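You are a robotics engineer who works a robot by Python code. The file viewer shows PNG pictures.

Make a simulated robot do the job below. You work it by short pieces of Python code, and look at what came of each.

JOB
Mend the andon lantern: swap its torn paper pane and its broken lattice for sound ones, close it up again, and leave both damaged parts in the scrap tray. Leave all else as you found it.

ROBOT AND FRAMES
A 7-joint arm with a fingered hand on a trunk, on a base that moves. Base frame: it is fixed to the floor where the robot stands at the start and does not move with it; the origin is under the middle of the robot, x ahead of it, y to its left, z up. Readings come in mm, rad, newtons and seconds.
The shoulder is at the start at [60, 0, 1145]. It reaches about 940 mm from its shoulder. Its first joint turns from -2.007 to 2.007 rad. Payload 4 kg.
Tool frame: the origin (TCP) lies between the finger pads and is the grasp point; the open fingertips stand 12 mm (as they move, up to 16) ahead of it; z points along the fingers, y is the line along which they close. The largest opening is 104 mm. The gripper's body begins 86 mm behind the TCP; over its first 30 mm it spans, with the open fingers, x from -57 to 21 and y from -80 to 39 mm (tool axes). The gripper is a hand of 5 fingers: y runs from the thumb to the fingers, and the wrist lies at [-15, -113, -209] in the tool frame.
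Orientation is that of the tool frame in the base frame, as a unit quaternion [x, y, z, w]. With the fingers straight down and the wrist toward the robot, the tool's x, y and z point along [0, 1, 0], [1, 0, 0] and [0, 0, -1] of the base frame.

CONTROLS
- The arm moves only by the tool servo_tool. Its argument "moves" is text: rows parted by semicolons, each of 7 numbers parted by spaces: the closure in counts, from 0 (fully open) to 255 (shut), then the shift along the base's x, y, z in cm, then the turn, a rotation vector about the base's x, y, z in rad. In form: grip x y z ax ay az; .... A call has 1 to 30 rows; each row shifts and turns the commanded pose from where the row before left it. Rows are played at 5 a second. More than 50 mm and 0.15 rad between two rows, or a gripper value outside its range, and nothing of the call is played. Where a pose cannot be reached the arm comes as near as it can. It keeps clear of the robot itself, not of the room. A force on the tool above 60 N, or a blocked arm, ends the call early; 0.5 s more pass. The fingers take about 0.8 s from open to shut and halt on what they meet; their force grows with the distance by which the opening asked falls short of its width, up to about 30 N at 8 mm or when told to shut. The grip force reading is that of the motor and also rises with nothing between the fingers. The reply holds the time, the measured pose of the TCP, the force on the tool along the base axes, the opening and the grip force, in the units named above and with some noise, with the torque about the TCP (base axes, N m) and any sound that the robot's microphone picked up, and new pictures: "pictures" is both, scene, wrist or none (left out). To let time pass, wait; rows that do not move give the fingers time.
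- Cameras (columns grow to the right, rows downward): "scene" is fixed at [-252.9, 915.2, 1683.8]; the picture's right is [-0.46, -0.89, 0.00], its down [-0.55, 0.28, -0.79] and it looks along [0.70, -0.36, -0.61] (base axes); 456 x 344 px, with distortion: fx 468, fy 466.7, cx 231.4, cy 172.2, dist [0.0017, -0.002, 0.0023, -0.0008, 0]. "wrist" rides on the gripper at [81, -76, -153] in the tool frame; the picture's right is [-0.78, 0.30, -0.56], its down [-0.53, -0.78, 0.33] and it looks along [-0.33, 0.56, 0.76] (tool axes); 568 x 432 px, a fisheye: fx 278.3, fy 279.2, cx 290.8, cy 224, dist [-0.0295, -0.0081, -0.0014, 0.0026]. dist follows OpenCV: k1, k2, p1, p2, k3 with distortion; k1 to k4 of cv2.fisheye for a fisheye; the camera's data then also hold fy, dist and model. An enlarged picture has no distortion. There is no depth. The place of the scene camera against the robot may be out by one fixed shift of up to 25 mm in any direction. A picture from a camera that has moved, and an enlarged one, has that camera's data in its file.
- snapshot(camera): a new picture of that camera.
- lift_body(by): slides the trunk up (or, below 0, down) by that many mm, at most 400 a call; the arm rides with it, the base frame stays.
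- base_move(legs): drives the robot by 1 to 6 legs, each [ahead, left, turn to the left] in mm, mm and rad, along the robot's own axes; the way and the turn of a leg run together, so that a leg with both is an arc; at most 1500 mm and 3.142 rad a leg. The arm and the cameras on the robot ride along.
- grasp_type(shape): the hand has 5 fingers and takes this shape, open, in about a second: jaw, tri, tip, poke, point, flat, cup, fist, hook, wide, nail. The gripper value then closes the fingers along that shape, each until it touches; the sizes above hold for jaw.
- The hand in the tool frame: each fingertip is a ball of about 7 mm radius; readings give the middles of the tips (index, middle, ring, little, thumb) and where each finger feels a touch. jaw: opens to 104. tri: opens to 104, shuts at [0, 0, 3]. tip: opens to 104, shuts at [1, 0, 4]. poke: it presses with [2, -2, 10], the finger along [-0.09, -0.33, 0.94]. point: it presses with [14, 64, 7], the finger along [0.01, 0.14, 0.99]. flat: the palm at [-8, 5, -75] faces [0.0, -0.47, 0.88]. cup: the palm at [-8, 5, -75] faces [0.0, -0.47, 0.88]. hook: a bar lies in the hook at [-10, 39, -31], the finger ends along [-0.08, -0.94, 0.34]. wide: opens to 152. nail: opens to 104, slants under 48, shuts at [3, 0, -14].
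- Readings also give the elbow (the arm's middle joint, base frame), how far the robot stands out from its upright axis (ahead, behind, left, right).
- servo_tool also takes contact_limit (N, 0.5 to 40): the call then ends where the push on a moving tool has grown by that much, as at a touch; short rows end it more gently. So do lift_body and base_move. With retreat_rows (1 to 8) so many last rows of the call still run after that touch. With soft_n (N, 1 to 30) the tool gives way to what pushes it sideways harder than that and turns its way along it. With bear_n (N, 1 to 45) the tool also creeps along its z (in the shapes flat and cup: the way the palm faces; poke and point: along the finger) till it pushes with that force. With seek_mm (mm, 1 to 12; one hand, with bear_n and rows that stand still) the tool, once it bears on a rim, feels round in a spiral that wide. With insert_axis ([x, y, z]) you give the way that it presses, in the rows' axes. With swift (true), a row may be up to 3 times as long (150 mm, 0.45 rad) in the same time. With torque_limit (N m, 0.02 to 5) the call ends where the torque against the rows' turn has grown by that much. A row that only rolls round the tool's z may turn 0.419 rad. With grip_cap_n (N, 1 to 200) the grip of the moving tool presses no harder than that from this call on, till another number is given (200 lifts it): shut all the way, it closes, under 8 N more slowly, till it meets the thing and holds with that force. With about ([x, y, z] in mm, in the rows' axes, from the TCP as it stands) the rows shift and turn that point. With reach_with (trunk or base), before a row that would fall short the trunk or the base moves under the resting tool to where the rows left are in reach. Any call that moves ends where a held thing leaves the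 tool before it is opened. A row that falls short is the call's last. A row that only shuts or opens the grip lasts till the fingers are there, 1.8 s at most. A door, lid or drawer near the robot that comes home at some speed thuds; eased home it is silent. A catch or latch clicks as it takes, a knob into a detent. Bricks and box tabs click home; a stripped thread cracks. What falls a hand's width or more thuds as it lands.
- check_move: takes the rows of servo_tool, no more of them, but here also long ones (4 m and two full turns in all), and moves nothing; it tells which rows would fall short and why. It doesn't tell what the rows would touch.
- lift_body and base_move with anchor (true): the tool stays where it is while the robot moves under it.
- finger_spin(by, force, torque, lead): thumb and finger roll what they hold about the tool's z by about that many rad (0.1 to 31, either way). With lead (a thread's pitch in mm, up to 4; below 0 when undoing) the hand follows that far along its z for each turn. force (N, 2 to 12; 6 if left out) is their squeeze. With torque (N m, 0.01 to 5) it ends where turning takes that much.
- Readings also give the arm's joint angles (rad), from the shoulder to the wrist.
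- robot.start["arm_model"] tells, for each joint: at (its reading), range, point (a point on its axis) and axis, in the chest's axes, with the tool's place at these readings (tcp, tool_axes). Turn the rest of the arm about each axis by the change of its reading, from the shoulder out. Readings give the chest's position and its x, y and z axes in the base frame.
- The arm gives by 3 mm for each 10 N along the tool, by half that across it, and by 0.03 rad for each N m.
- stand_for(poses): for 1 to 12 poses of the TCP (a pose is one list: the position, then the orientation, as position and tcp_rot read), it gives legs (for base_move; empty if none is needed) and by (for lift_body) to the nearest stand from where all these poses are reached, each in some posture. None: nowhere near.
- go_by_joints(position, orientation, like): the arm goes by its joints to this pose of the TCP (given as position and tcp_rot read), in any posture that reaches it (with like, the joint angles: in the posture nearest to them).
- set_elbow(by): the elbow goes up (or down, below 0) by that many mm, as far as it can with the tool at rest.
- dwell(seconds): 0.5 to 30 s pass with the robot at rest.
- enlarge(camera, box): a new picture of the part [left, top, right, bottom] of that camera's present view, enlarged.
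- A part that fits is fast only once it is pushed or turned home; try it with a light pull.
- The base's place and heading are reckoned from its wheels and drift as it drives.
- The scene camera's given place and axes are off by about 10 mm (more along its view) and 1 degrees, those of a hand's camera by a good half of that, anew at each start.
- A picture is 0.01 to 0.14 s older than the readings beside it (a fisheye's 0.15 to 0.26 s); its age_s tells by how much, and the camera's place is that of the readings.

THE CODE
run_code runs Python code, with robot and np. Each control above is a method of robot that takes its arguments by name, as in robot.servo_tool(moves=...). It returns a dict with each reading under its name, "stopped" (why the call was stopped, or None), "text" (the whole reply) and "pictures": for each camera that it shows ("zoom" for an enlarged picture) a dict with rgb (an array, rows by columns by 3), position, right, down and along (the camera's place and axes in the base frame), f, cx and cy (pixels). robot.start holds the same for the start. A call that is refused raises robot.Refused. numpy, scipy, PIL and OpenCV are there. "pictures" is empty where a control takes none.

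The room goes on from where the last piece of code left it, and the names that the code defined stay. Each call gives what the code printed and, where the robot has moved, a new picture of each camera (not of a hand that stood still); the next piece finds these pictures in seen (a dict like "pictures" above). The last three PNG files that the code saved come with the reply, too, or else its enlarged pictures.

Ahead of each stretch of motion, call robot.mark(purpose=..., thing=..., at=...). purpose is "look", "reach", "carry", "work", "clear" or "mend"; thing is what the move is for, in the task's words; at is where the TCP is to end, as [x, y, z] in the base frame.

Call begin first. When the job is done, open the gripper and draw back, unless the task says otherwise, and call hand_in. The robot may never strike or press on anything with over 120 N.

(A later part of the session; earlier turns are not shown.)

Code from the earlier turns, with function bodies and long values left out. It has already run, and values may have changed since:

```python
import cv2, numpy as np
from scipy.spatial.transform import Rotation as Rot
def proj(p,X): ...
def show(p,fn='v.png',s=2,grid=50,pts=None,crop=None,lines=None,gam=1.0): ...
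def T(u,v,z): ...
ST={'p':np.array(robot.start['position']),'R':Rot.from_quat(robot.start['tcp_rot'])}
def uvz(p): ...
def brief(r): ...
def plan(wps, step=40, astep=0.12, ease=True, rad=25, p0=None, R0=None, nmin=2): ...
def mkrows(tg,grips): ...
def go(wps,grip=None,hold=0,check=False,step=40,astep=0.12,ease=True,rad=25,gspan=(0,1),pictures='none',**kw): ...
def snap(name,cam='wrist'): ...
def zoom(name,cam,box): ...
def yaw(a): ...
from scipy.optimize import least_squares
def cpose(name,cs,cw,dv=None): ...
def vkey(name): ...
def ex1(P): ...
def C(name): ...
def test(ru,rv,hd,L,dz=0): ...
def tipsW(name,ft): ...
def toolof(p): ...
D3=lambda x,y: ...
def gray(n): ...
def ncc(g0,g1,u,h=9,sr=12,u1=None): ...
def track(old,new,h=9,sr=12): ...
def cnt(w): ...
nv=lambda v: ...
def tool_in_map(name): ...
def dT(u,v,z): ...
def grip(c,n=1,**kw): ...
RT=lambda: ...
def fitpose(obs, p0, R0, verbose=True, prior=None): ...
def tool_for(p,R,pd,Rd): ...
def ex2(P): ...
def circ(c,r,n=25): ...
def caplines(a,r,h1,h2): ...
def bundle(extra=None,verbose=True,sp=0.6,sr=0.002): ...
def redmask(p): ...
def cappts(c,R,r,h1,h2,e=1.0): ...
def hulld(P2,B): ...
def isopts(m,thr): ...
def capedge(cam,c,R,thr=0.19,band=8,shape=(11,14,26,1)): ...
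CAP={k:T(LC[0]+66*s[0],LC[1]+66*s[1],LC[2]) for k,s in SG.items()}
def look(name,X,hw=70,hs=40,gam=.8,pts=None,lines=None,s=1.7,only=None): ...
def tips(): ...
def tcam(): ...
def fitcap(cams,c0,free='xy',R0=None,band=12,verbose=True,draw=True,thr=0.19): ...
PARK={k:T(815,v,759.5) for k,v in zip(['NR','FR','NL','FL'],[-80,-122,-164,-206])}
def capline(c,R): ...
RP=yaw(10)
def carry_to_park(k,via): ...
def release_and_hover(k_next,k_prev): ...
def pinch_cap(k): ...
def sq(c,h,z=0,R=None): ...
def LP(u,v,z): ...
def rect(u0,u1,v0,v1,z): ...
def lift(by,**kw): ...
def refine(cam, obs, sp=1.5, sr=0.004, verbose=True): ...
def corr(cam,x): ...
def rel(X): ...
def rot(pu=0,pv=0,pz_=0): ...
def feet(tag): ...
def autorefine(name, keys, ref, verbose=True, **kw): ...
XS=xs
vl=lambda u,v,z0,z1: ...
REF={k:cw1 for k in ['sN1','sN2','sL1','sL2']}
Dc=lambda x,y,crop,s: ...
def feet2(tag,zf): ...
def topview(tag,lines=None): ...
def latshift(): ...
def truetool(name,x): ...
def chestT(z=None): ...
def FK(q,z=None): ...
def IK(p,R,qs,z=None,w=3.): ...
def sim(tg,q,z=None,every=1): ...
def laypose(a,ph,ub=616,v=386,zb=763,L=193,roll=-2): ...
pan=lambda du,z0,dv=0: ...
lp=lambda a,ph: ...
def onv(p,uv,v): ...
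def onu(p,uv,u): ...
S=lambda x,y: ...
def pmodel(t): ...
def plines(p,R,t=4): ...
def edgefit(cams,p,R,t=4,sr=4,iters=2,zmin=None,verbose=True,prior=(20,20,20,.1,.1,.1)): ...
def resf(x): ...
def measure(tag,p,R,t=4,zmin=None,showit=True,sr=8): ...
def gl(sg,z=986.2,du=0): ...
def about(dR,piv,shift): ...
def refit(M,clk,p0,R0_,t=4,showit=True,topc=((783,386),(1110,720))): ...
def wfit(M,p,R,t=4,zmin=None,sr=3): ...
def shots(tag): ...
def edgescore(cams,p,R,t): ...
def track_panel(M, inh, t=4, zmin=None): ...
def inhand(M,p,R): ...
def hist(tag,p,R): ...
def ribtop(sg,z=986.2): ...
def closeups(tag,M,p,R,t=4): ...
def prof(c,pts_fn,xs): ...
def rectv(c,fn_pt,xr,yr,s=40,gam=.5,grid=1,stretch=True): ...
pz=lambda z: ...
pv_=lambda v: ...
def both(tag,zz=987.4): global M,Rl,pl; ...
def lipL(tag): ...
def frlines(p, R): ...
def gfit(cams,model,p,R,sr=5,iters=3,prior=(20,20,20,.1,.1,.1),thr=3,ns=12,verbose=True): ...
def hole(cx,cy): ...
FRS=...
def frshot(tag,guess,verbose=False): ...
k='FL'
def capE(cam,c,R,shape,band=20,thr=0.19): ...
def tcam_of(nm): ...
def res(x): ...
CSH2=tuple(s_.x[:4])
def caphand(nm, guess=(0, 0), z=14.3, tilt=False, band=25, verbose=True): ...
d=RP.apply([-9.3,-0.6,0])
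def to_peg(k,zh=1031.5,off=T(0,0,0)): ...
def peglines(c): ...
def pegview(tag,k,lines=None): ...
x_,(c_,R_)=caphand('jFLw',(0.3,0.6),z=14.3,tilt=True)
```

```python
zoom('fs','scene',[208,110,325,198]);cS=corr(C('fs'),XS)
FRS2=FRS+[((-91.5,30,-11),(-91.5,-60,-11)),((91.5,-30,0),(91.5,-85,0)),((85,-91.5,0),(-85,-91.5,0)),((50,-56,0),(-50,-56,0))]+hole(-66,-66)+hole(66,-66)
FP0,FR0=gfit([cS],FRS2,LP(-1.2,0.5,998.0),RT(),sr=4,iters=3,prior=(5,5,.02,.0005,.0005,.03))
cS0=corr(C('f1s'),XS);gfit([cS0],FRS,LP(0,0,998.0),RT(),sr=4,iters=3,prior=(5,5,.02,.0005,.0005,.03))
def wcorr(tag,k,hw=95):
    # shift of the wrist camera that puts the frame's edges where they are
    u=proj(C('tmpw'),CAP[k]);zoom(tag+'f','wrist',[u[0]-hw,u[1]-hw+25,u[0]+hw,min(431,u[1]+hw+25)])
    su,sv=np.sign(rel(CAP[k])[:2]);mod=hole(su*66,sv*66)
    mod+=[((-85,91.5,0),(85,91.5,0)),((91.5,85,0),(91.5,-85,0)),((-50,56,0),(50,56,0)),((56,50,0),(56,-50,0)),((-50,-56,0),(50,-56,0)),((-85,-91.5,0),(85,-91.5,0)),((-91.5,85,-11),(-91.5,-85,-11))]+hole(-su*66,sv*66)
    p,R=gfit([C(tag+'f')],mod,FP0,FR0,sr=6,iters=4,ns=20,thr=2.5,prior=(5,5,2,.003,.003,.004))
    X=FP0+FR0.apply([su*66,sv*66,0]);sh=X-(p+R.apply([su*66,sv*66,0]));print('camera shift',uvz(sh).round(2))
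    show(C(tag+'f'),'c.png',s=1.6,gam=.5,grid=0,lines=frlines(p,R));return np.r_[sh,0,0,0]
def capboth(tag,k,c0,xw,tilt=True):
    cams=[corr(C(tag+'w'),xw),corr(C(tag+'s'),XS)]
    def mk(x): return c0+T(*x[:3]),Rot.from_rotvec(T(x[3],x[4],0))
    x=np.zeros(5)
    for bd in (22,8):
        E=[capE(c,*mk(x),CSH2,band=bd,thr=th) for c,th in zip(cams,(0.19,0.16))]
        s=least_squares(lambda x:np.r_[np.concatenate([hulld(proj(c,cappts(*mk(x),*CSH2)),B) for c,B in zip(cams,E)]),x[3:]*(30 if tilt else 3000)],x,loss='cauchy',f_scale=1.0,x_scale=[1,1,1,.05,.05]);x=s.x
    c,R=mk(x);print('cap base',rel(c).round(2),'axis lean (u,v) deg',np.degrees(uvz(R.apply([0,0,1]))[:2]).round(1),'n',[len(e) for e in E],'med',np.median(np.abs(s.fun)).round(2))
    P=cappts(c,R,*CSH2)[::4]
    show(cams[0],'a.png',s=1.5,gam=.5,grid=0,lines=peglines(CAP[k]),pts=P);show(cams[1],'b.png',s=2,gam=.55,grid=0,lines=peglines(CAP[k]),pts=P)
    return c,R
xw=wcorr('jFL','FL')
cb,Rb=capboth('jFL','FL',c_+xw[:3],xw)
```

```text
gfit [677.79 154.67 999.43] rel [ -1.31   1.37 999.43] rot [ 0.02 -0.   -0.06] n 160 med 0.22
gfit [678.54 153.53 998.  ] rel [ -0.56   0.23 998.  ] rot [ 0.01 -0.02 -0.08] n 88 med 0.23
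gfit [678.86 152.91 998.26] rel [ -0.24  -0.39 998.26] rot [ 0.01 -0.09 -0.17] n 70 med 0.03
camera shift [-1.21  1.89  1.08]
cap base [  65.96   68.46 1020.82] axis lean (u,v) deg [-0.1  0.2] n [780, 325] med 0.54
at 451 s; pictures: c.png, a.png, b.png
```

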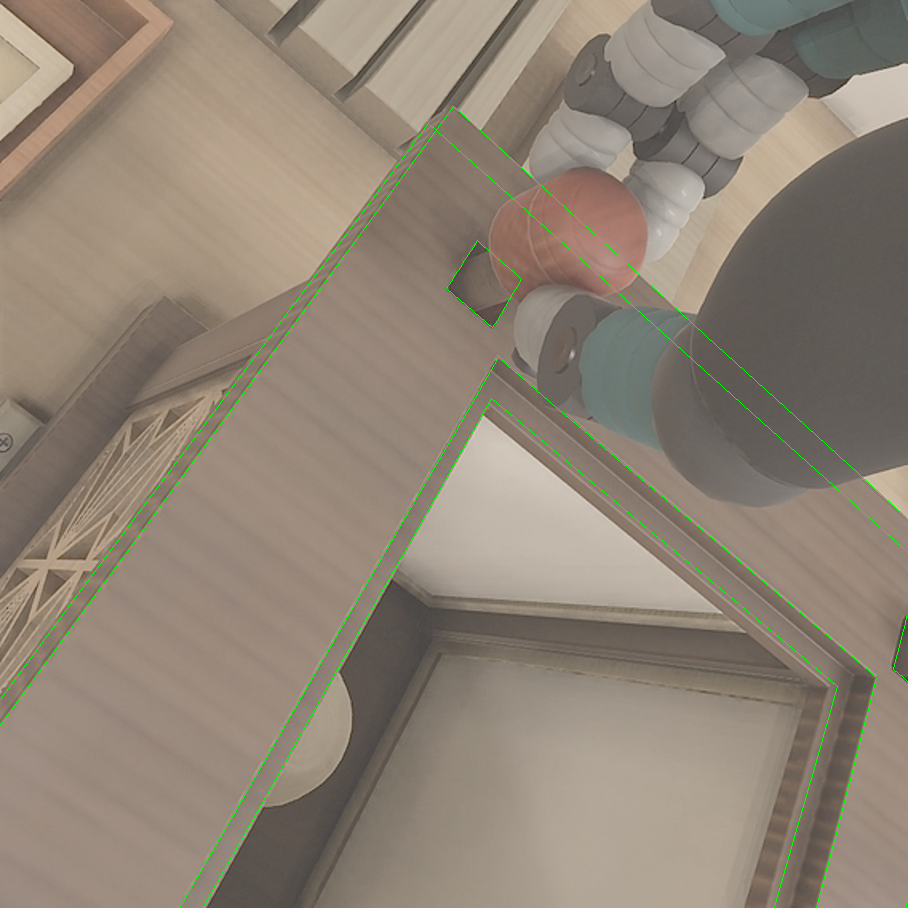

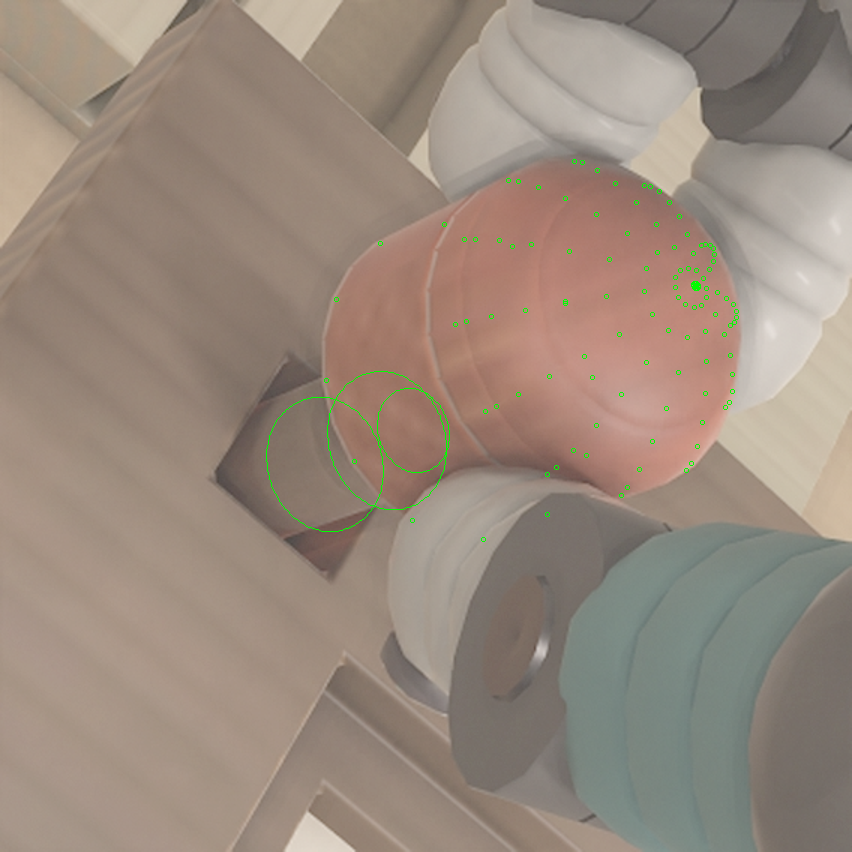

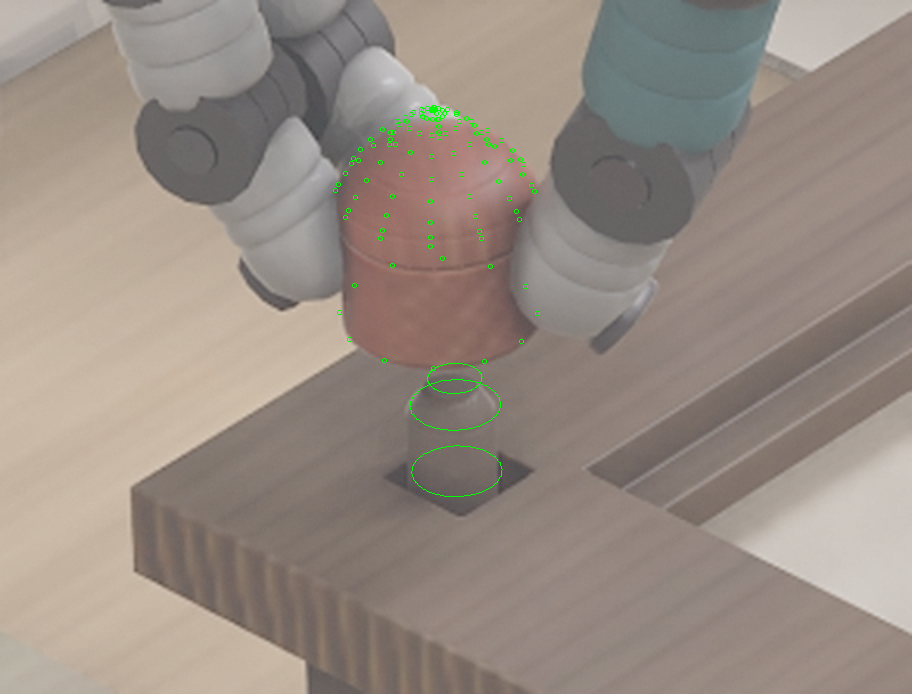

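```python
FP0,FR0=LP(0,0,998.2),rot(0,0,-0.1)*RT()
pA=dT(-1.4,-0.2,-4);pB=pA+[0,0,-18]
r=go([(pA,RP),(pB,RP)],step=4,rad=1.5,contact_limit=2.5)
print(r['text'][:900])
pegview('kFL','FL',lines=[circ(CAP['FL'],10.8)])
```

```text
t 453.6 stop stopped in row 8: the force on the tool changed by as much as was asked; the commanded pose now lies on the row's line, as far along as the tool got uvz [ 743.672  218.575 1013.4  ] err [0. 0. 0.] [0. 0. 0.] F [ 0.624 -0.332  0.6  ] Tq [ 0.028 -0.01   0.   ] w 11.3 ff 6.1 q [-0.876, 0.693, -1.063, 1.902, -1.674, -0.607, 1.915] chest [114.2, 204.9, 1144.5]
{'touch': [[6.6, 10.8, 4.0], [-4.3, 9.7, 5.1], None, None, [1.8, -9.0, 2.2]], "joints allow a turn about the tool's z of": [0.698, -5.76], 'heard': 'snap', 'stopped in row 8': "the force on the tool changed by as much as was asked; the commanded pose now lies on the row's line, as far along as the tool got"}
time_s: 453.6
position: [625.2, 458.2, 1013.4]
tcp_rot: [0.5, 0.866, -0.002, -0.002]
ft_force: [0.7, -0.1, 0.6]
wrist_torque: [0.03, 0.0, 0.0]
grip_width: 11.3
finger_force: 6.1
shape: tri
fingertips: [[9.6, 14.7, 4.3], [-8.3, 12.9, 4.3], [-25.2, -4.3, -65.0], [-36.3, -5.5, -70.4], [-1.1, -14.0, 2.7]]
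touch: [[6.6, 10.8, 4.0], [-4.3, 9.7, 5.1], -, -, [1.8, -9.0, 2.2]]
joint angles: [-0.876, 0.693, -1.063, 1.902, -1.674, -0.607, 1.915]
elbow: [246.5, 434.3, 1412.8]
joints allow a turn about the tool's z of: [0.698, -5.76]
trunk travel left (down, up): [-725.0, 265.0]
robot x, y, heading: [110.4, 205.1, 0.351]
stands out: [623.0, 276.0, 282.0, 276.0]
chest position: [114.2, 204.9, 1144.5]
chest axes: [[0.939, 0.3438, -0.0014], [-0.3438, 0.939, -0.0013], [0.0009, 0.0017, 1.0]]
heard: snap
stopped in row 8: the force on the tool changed by as much as was asked; the commanded pose now lies on
at 454 s; pictures: scene, wrist, a.png, b.png
```

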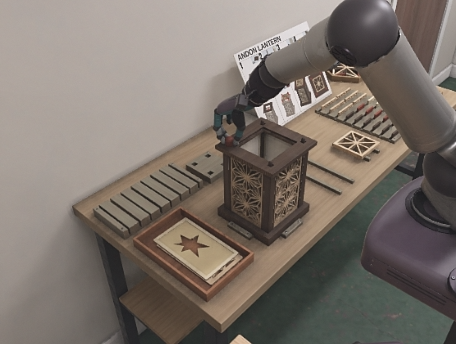

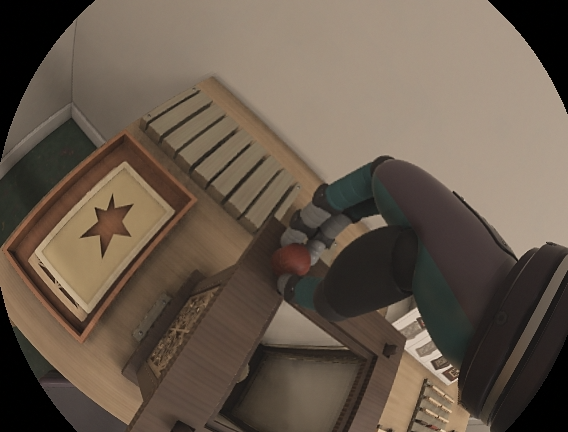

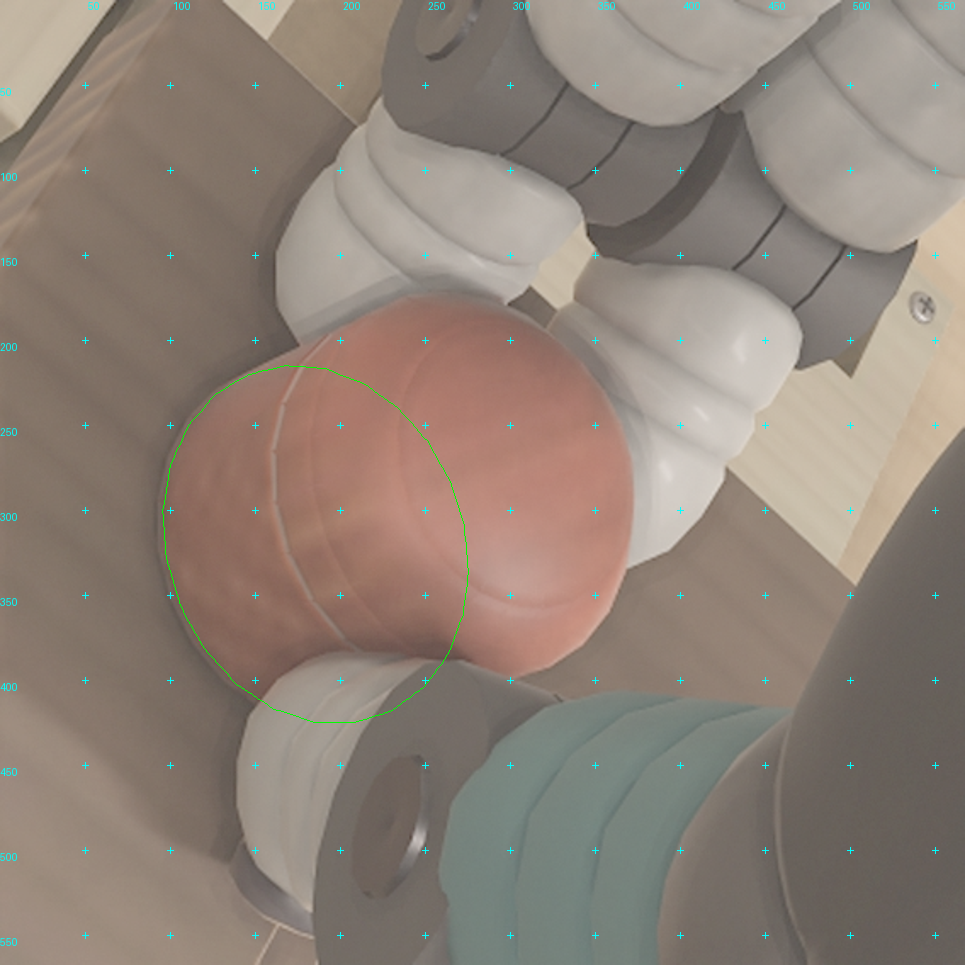

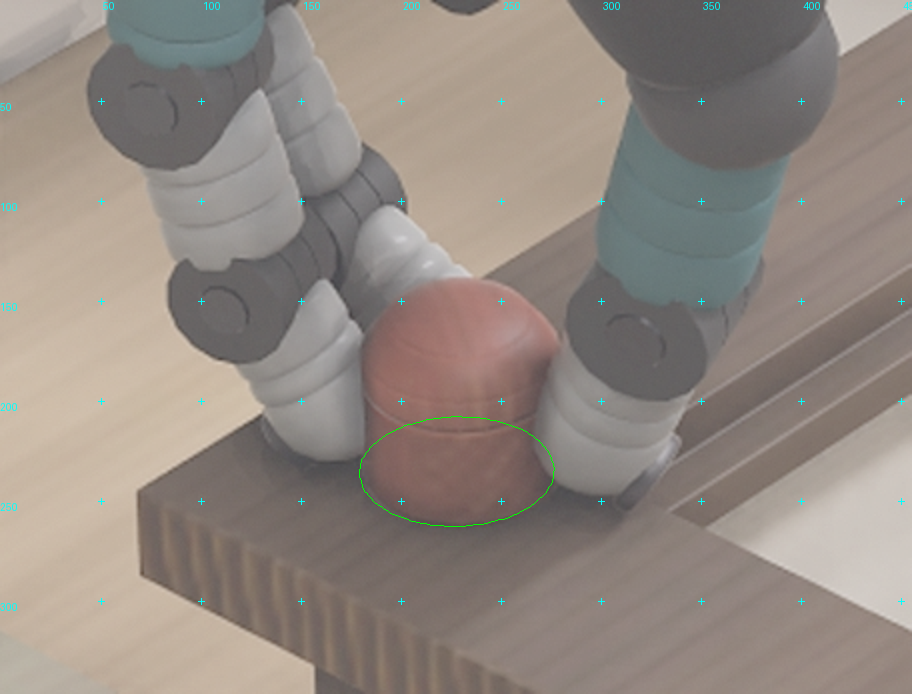

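```python
def fetch_cap(k,tgt_uv):
    robot.mark(purpose='clear',thing='cap',at=[float(x) for x in dT(0,0,50)])
    grip(cnt(38),1)
    P=T(tgt_uv[0],tgt_uv[1],759.5);u0=uvz(ST['cp'])
    W=[(dT(0,0,62),RP),(T(min(u0[0]+25,770) if u0[0]>700 else 700,5,1078),RP),(P+T(-25,20,190),RP),(P+[0,0,75],RP),(P+[0,0,40],RP)]
    c=go(W,check=True,rad=45);assert 'every row is in reach' in c['text']
    robot.mark(purpose='reach',thing='cap',at=[float(x) for x in P+[0,0,14.3]])
    r=go(W,rad=45,hold=3);assert r['stopped'] is None
    print('elbow',uvz(np.array(r['elbow'])).round())
    look('g'+k,P+[0,0,12],only='w',hw=45)
    t,Rn=tcam_of('g'+k+'w');zz=(t[2]+ST['p'][2]+ST['cp'][2])/3
    x_,(c_,R_)=caphand('g'+k+'w',(0,0),z=zz-759.3,band=35);print('z',t[2],ST['p'][2],ST['cp'][2],'cap',uvz(c_))
    show(C('g'+k+'w'),'a.png',s=1.5,grid=0,pts=cappts(c_,R_,*CSH2)[::3])
    d=c_-t-RP.apply([0.7,0.5,0]);d[2]=773.6-zz;print(uvz(d));assert np.linalg.norm(d[:2])<7
    r=go([(ST['cp']+d*[1,1,0.4],RP),(ST['cp']+d,RP)],step=10,rad=5,hold=2);assert r['stopped'] is None
    look('g2'+k,P+[0,0,12],only='w',hw=45);x_,_=caphand('g2'+k+'w',(0.6,0.5),z=14.3)
    return x_
def pinch(k):
    r=grip(255,1,grip_cap_n=6);ft=r['fingertips']
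    ok=sum(x is not None for x in r['touch'])==3 and abs(ft[0][1]-ft[1][1])<5
    print('even pinch',ok);return ok
x_=fetch_cap('NL',(815.3,-163.5))
if abs(x_[0]-0.6)<0.9:
    if pinch('NL'):
        r=to_peg('NL',off=RP.apply([-0.8,-0.8,0]));pegview('jNL','NL')
        x_,(c_,R_)=caphand('jNLw',(0.8,1.5),z=14.3,tilt=True);print('cap',rel(c_),'tool',rel(tcam_of('jNLw')[0]),'cmd',rel(ST['cp']))
        xw=wcorr('jNL','NL');print('cap corrected',rel(c_+xw[:3]))
```

```text
t 455.5 stop None uvz [ 743.544  218.515 1013.4  ] err [-0.128 -0.06   0.   ] [0. 0. 0.] F [-0.734 -0.266  0.1  ] Tq [-0.016 -0.015 -0.07 ] w 35.8 ff 0.1 q [-0.876, 0.693, -1.065, 1.901, -1.676, -0.609, 1.916] chest [114.1, 204.9, 1144.6]
{'mean force': [0.15, -0.01, 0.12], "joints allow a turn about the tool's z of": [0.698, -5.76]}
[[9.3, 27.4, 4.3], [-8.8, 25.7, 4.3], [-25.6, -7.0, -54.8], [-35.5, -7.2, -62.2], [-0.1, -27.3, 2.5]]
18 rows: every row is in reach
t 460.6 stop None uvz [ 814.456 -166.254  798.3  ] err [-0.844 -2.754 -1.2  ] [ 0.003 -0.002 -0.   ] F [ 0.06  -0.128  0.7  ] Tq [ 0.044 -0.026 -0.01 ] w 35.7 ff 0.1 q [0.293, 1.4, -0.737, 1.075, -1.408, -0.929, 1.396] chest [116.4, 204.8, 1145.8]
{'mean force': [0.15, -0.04, 0.1], "joints allow a turn about the tool's z of": [0.873, -0.873]}
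elbow [ 565.   54. 1204.]
gNLw in hand [0.78 1.73] [] n 661 med 0.56
z 797.7142363934354 798.3 799.5 cap [ 816.56  -166.161  758.518]
[  1.383   0.304 -24.905]
t 462.1 stop None uvz [ 816.    -165.217  774.7  ] err [-0.683 -2.022  0.105] [ 0.003  0.001 -0.   ] F [0.742 0.583 0.2  ] Tq [-0.016 -0.015  0.02 ] w 35.7 ff 0.0 q [0.305, 1.449, -0.719, 1.037, -1.388, -0.906, 1.382] chest [116.5, 204.7, 1145.8]
{'mean force': [-0.03, -0.04, 0.44], "joints allow a turn about the tool's z of": [0.873, -0.698]}
g2NLw in hand [-0.23 -1.19] [] n 625 med 0.86
t 463.6 stop None uvz [ 816.    -165.217  774.7  ] err [-0.683 -2.022  0.105] [ 0.003  0.001 -0.   ] F [-0.658  0.238  0.2  ] Tq [-0.009  0.003 -0.02 ] w 11.0 ff 6.6 q [0.305, 1.449, -0.719, 1.038, -1.388, -0.906, 1.382] chest [116.5, 204.8, 1145.8]
{'mean force': [-0.11, 0.11, -0.07], 'touch': [[7.5, 6.9, 3.9], [-8.1, 9.7, 3.3], None, None, [-1.1, -9.2, 3.3]], "joints allow a turn about the tool's z of": [0.873, -0.698]}
[[9.0, 10.2, 3.6], [-10.1, 14.8, 4.2], [-25.3, -7.1, -57.9], [-35.8, -7.4, -64.5], [0.2, -14.8, 3.7]]
even pinch True
19 rows: every row is in reach
t 469.2 stop None uvz [ 610.612  215.491 1030.   ] err [-1.301 -2.482 -1.5  ] [ 0.004 -0.     0.001] F [ 0.682  0.711 -0.4  ] Tq [-0.003  0.022  0.   ] w 10.2 ff 6.3 q [-1.403, 0.368, -1.452, 2.313, -1.754, -0.428, 1.84] chest [114.2, 205.4, 1144.3]
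{'mean force': [0.37, -0.07, -0.16], 'touch': [[7.7, 7.2, 4.2], [-7.9, 10.0, 4.4], None, None, [-0.5, -8.3, 3.2]], "joints allow a turn about the tool's z of": [0.698, -5.934]}
[[9.0, 10.2, 3.6], [-10.1, 14.8, 4.2], [-25.6, -5.4, -64.7], [-37.0, -5.0, -71.1], [0.2, -14.8, 3.7]] elbow [ 254.  276. 1471.]
jNLw in hand [-2.87  0.31] [3.1 3.6] n 450 med 0.51
cap [ -67.752   60.783 1016.145] tool [ -68.562   63.519 1030.452] cmd [ -67.188   64.674 1031.5  ]
gfit [678.88 155.97 999.98] rel [ -0.22   2.67 999.98] rot [ 0.24  0.8  -0.03] n 37 med 0.16
camera shift [ 0.29 -2.59 -2.97]
cap corrected [ -67.461   58.195 1013.171]
at 469 s; pictures: scene, wrist, a.png, b.png, c.png
```

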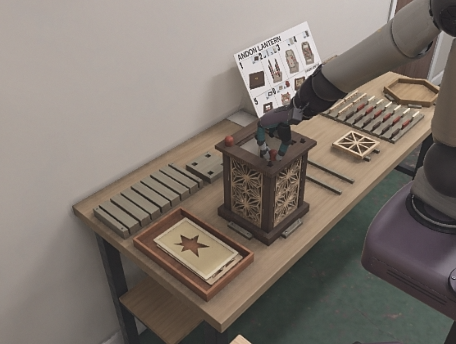

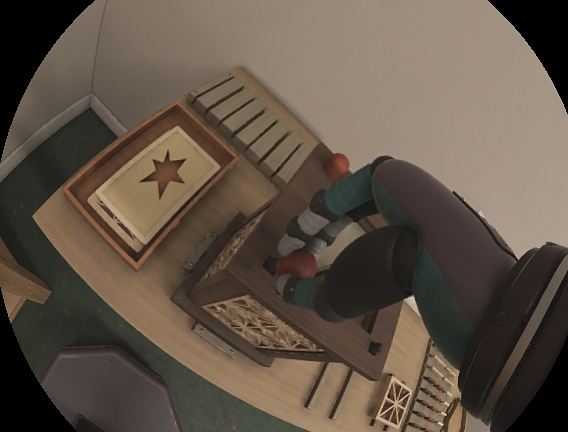

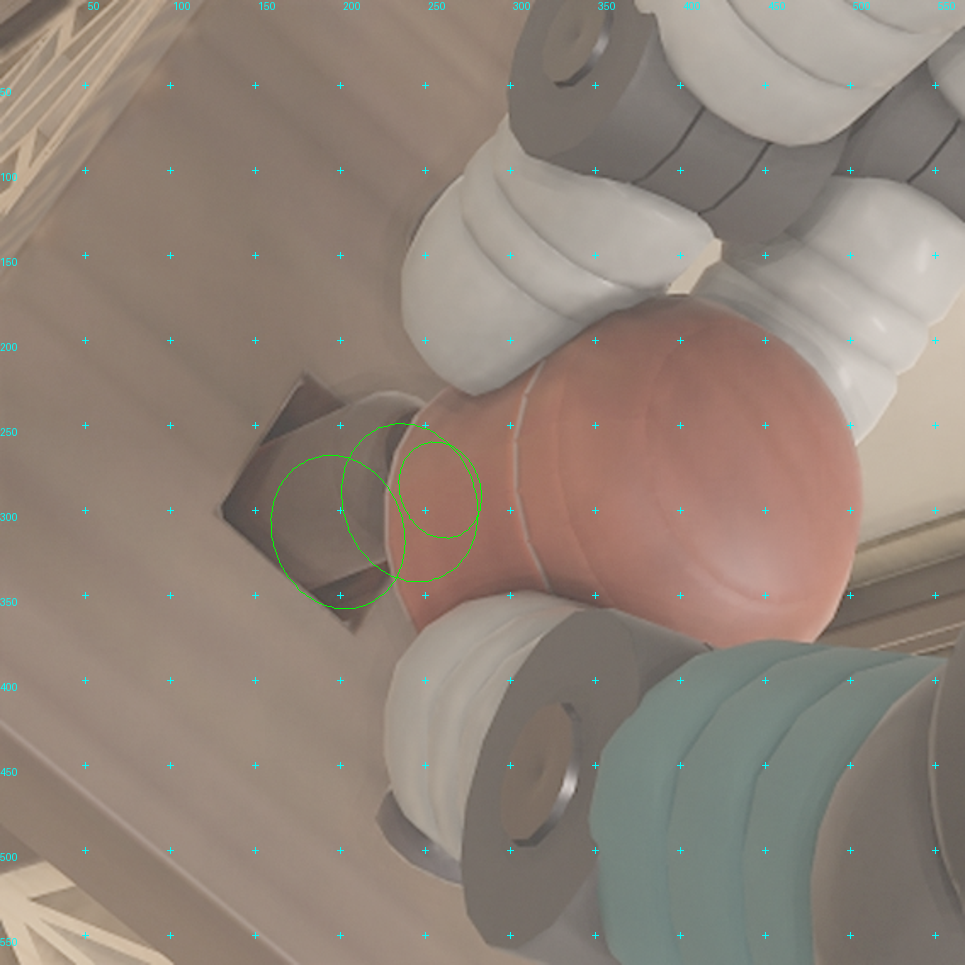

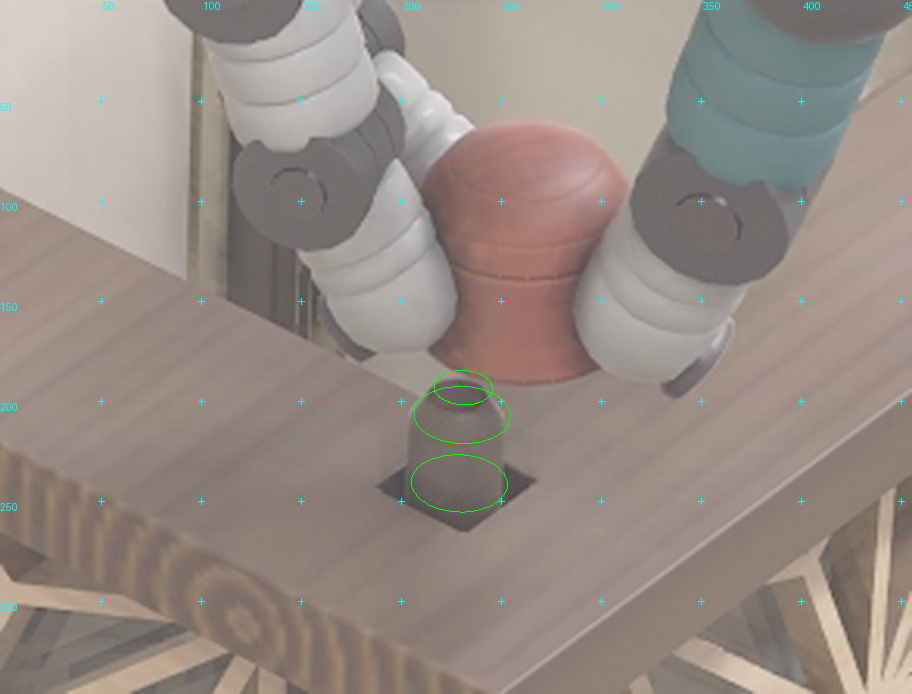

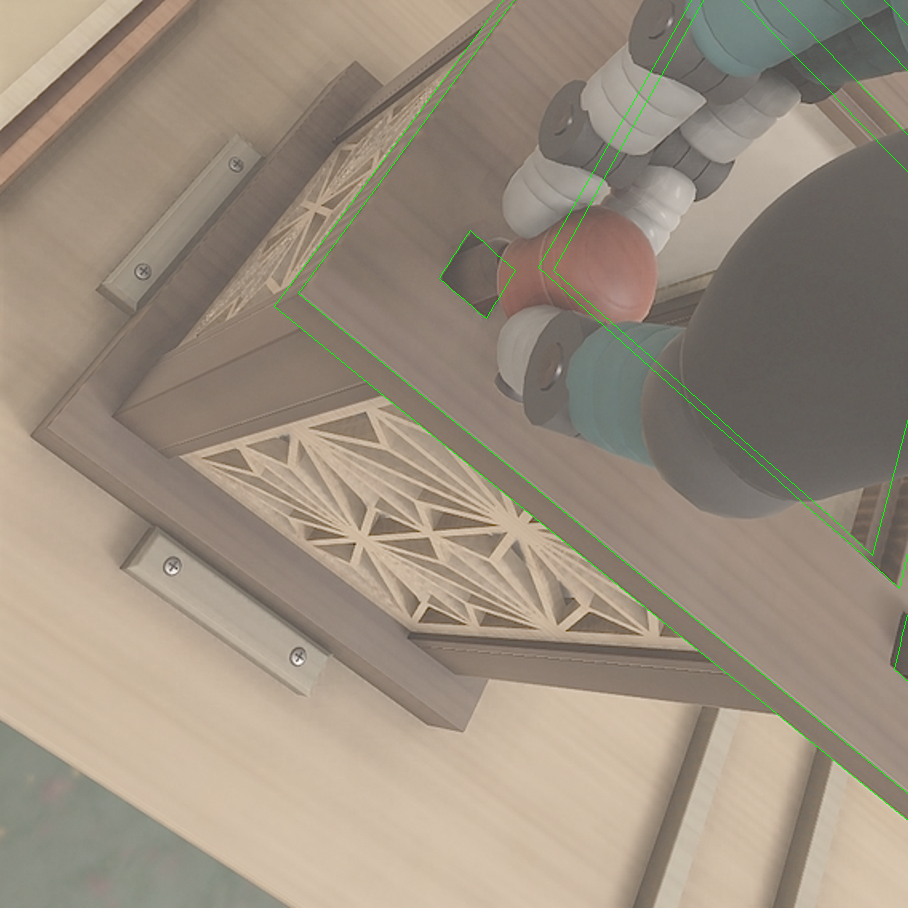

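```python
def capboth(tag,k,c0,xw,tilt=True):
    cams=[corr(C(tag+'w'),xw),corr(C(tag+'s'),XS)];SH=[CSH2,(10.8,16.5,24.3,1.3)]
    def mk(x): return c0+T(*x[:3]),Rot.from_rotvec(T(x[3],x[4],0))
    x=np.zeros(5)
    for bd in (22,8):
        E=[capE(c,*mk(x),sh,band=bd,thr=th) for c,th,sh in zip(cams,(0.19,0.16),SH)]
        s=least_squares(lambda x:np.r_[np.concatenate([hulld(proj(c,cappts(*mk(x),*sh)),B) for c,B,sh in zip(cams,E,SH)]),x[3:]*(30 if tilt else 3000)],x,loss='cauchy',f_scale=1.0,x_scale=[1,1,1,.05,.05]);x=s.x
    c,R=mk(x);print('cap base',rel(c).round(2),'axis lean (u,v) deg',np.degrees(uvz(R.apply([0,0,1]))[:2]).round(1),'n',[len(e) for e in E],'med',np.median(np.abs(s.fun)).round(2))
    show(cams[0],'a.png',s=1.5,gam=.5,grid=0,lines=peglines(CAP[k]),pts=cappts(c,R,*SH[0])[::4]);show(cams[1],'b.png',s=2,gam=.55,grid=0,lines=peglines(CAP[k]),pts=cappts(c,R,*SH[1])[::4])
    return c,R
cw,xs_=autorefine('jNLf',['sN1','sN2','sL1','sL2'],REF)
cb,Rb=capboth('jNL','NL',c_+xs_[:3],xs_)
cb2,Rb2=capboth('jNL','NL',c_+xw[:3],xw)
cb,Rb=capboth('jNL','NL',c_+xs_[:3],xs_)
```

```text
refine [-0.219 -0.911 -0.298] [-0.002 -0.    -0.001] [-0.1  0.1  0.  -0.1  0.  -0.   0.1  0.1]
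cap base [ -67.95   59.23 1014.91] axis lean (u,v) deg [ 5.7 -4.9] n [477, 276] med 0.76
cap base [ -68.15   58.58 1014.84] axis lean (u,v) deg [ 1.6 -0.6] n [462, 276] med 0.53
cap base [ -67.95   59.23 1014.91] axis lean (u,v) deg [ 5.7 -4.9] n [477, 276] med 0.76
at 469 s; pictures: a.png, b.png
```

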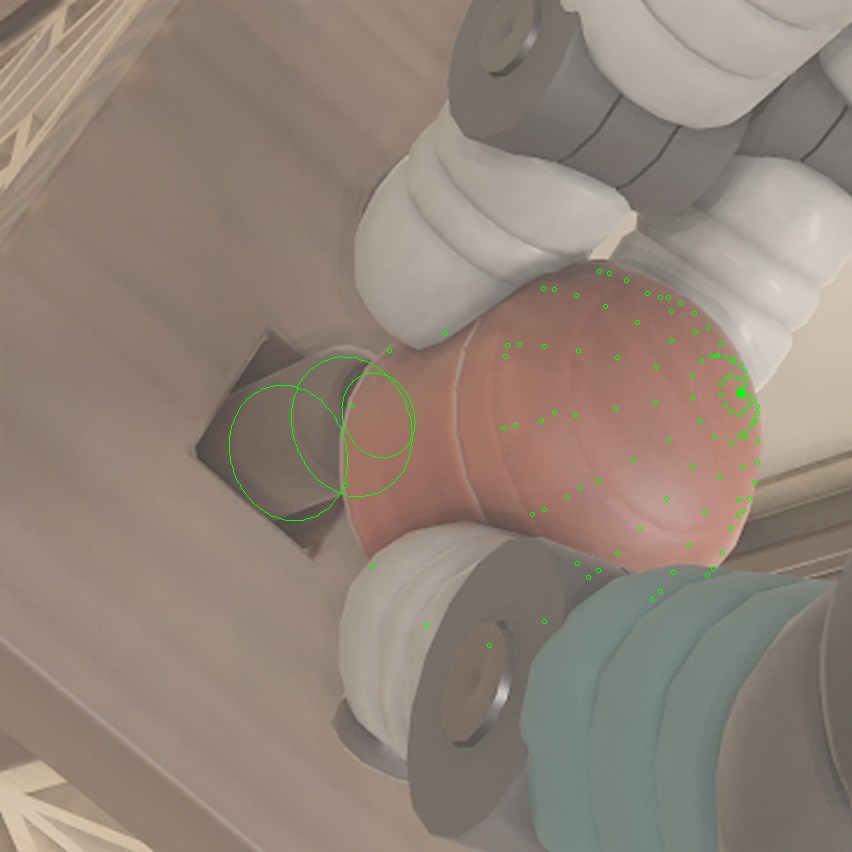

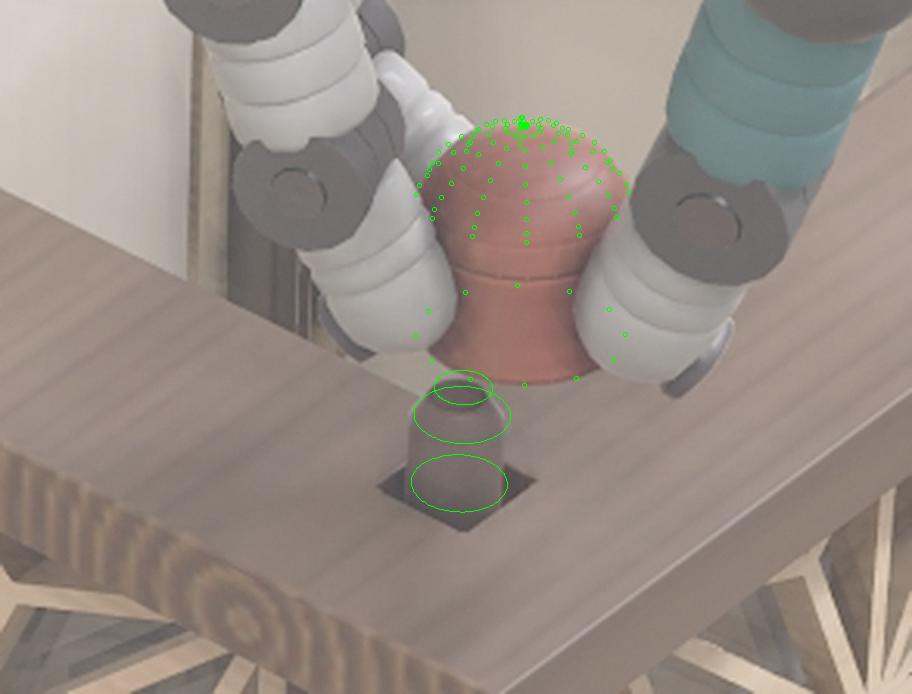

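```python
r=go([(dT(2.3,7.5,0),RP)],step=4,hold=2)
pegview('j2NL','NL')
x_,(c_,R_)=caphand('j2NLw',(-2.8,0.3),z=14.3,tilt=True)
xw=wcorr('j2NL','NL');cw,xs_=autorefine('j2NLf',['sN1','sN2','sL1','sL2'],REF)
cb2,Rb2=capboth('j2NL','NL',c_+xs_[:3],xs_)
cb,Rb=capboth('j2NL','NL',c_+xw[:3],xw)
```

```text
t 470.2 stop None uvz [ 613.967  224.486 1032.3  ] err [-0.245 -0.987  0.8  ] [ 0.004 -0.     0.001] F [-0.742 -0.583  0.4  ] Tq [0.003 0.009 0.   ] w 11.3 ff 6.0 q [-1.41, 0.387, -1.44, 2.299, -1.754, -0.429, 1.869] chest [114.2, 205.4, 1144.3]
{'mean force': [0.14, 0.1, -0.63], 'touch': [[6.8, 6.4, 4.0], [-7.2, 10.2, 2.6], None, None, [-1.0, -10.1, 1.9]], "joints allow a turn about the tool's z of": [0.698, -5.934]}
j2NLw in hand [-3.43 -0.28] [5.5 2.1] n 570 med 0.47
gfit [678.23 155.64 999.63] rel [ -0.87   2.34 999.63] rot [0.3  0.56 0.03] n 37 med 0.22
camera shift [ 1.01 -2.19 -2.43]
refine [ 0.205 -0.634 -0.243] [-0.001 -0.001 -0.   ] [-0.1  0.1  0.1 -0.1  0.   0.   0.   0.1]
cap base [ -65.08   65.4  1014.57] axis lean (u,v) deg [ 9.1 -3.5] n [562, 270] med 0.87
cap base [ -64.89   64.76 1014.75] axis lean (u,v) deg [4.2 0.1] n [550, 274] med 0.56
at 470 s; pictures: scene, wrist, c.png, a.png, b.png
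```

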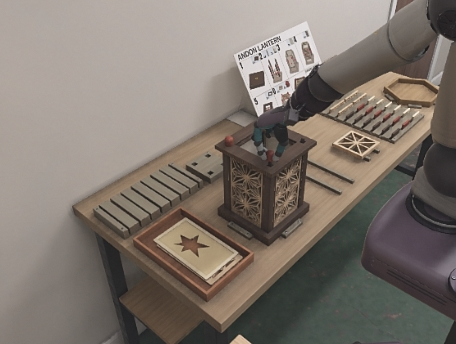

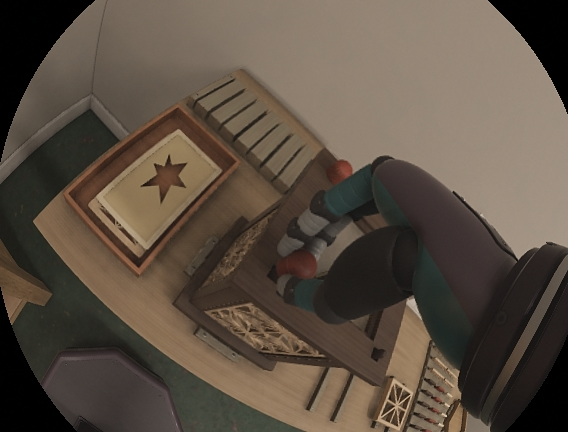

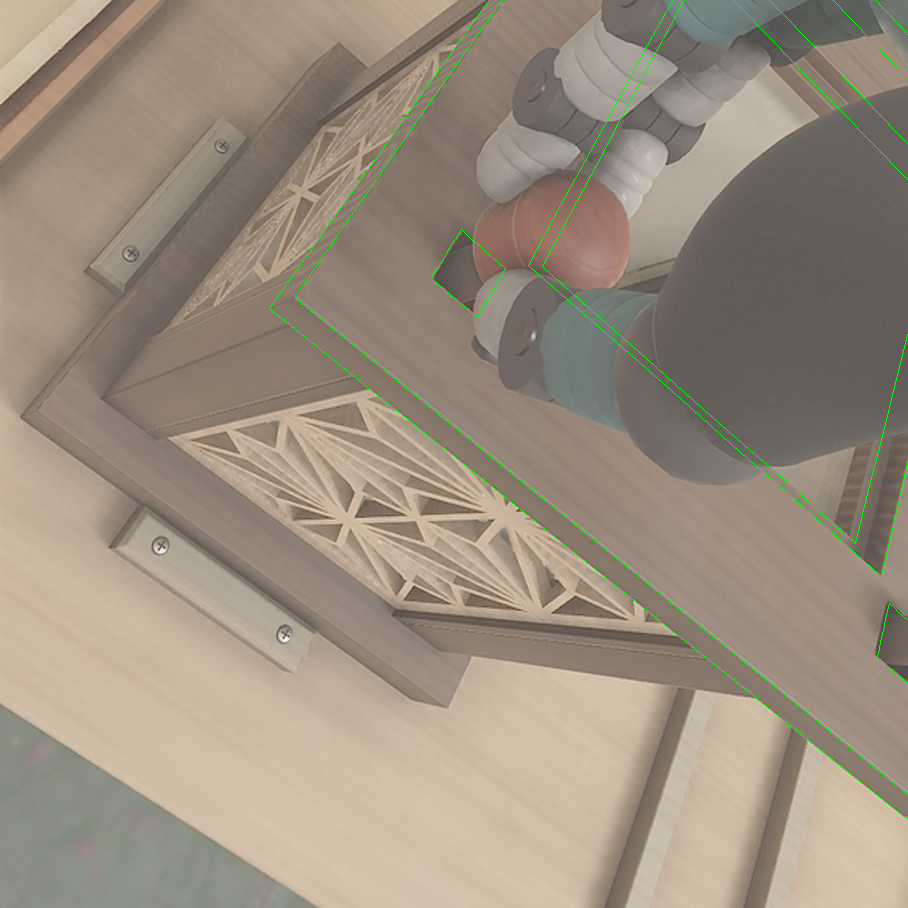

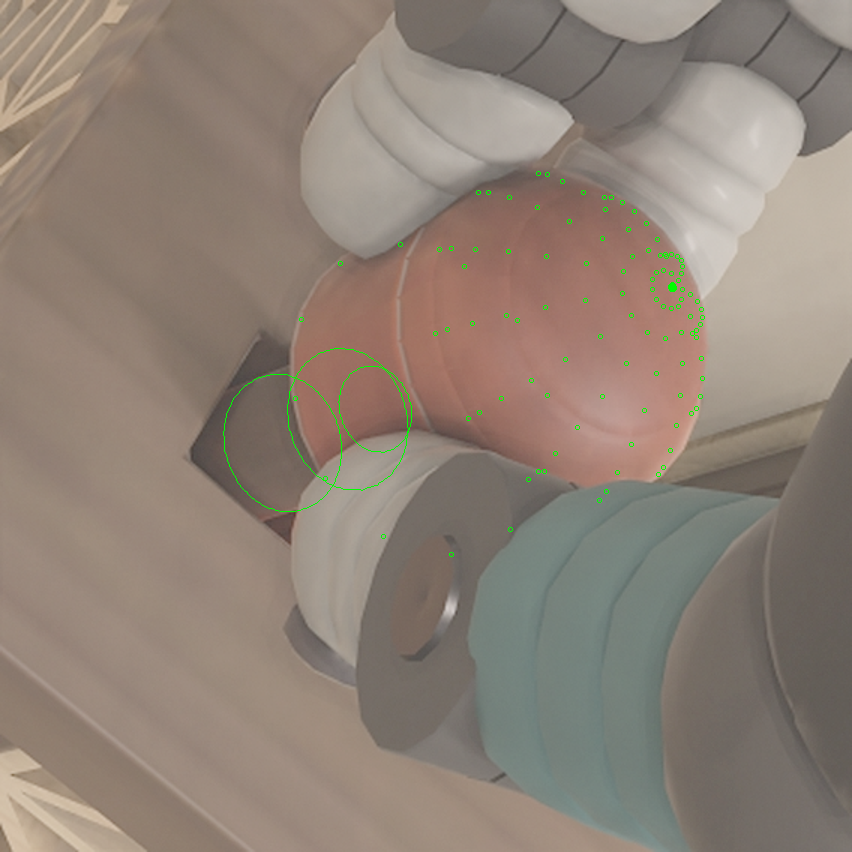

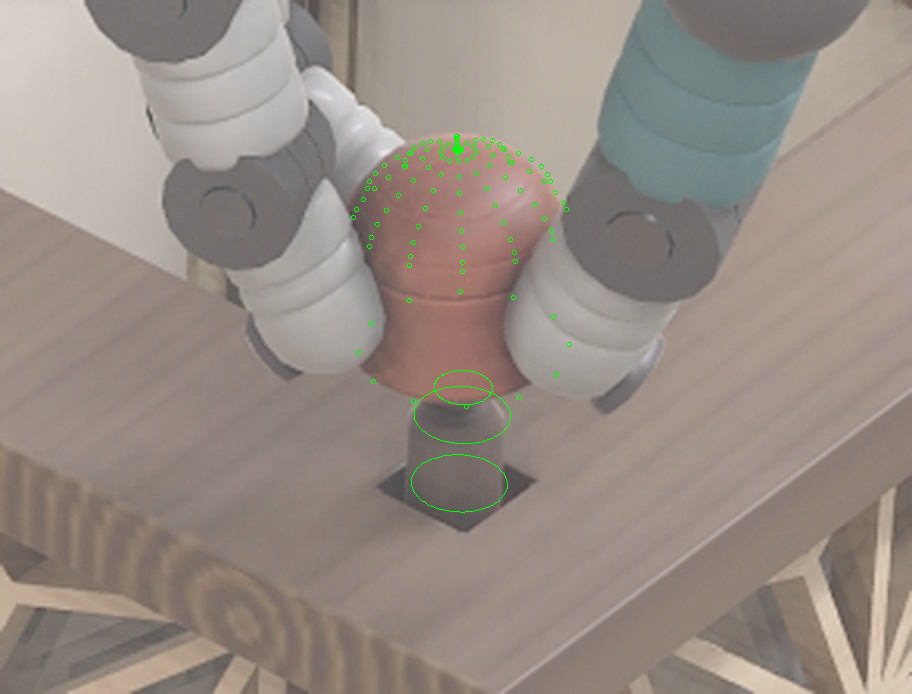

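```python
def seat_cap(k,du,dv,depth,first=2.5):
    pA=dT(du,dv,-first);pB=pA+[0,0,-(depth-first)]
    r=go([(pA,RP),(pB,RP)],step=4,rad=1.2,contact_limit=2.5)
    print('heard',r.get('heard'))
    pegview('k'+k,k,lines=[circ(CAP[k],10.8)]);return r
r=seat_cap('NL',-0.9,0.5,20)
```

```text
t 472.4 stop stopped in row 7: the force on the tool changed by as much as was asked; the commanded pose now lies on the row's line, as far along as the tool got uvz [ 613.05   225.775 1012.7  ] err [0. 0. 0.] [0. 0. 0.] F [-0.596 -1.061  0.4  ] Tq [ 0.021 -0.029 -0.01 ] w 10.1 ff 5.9 q [-1.304, 0.408, -1.318, 2.318, -1.59, -0.412, 1.719] chest [114.2, 205.3, 1144.3]
{'touch': [[7.1, 6.1, 4.2], [-8.3, 10.0, 2.2], None, None, [-1.0, -9.5, 1.7]], "joints allow a turn about the tool's z of": [0.698, -5.934], 'heard': 'snap', 'stopped in row 7': "the force on the tool changed by as much as was asked; the commanded pose now lies on the row's line, as far along as the tool got"}
heard snap
at 472 s; pictures: scene, wrist, a.png, b.png
```

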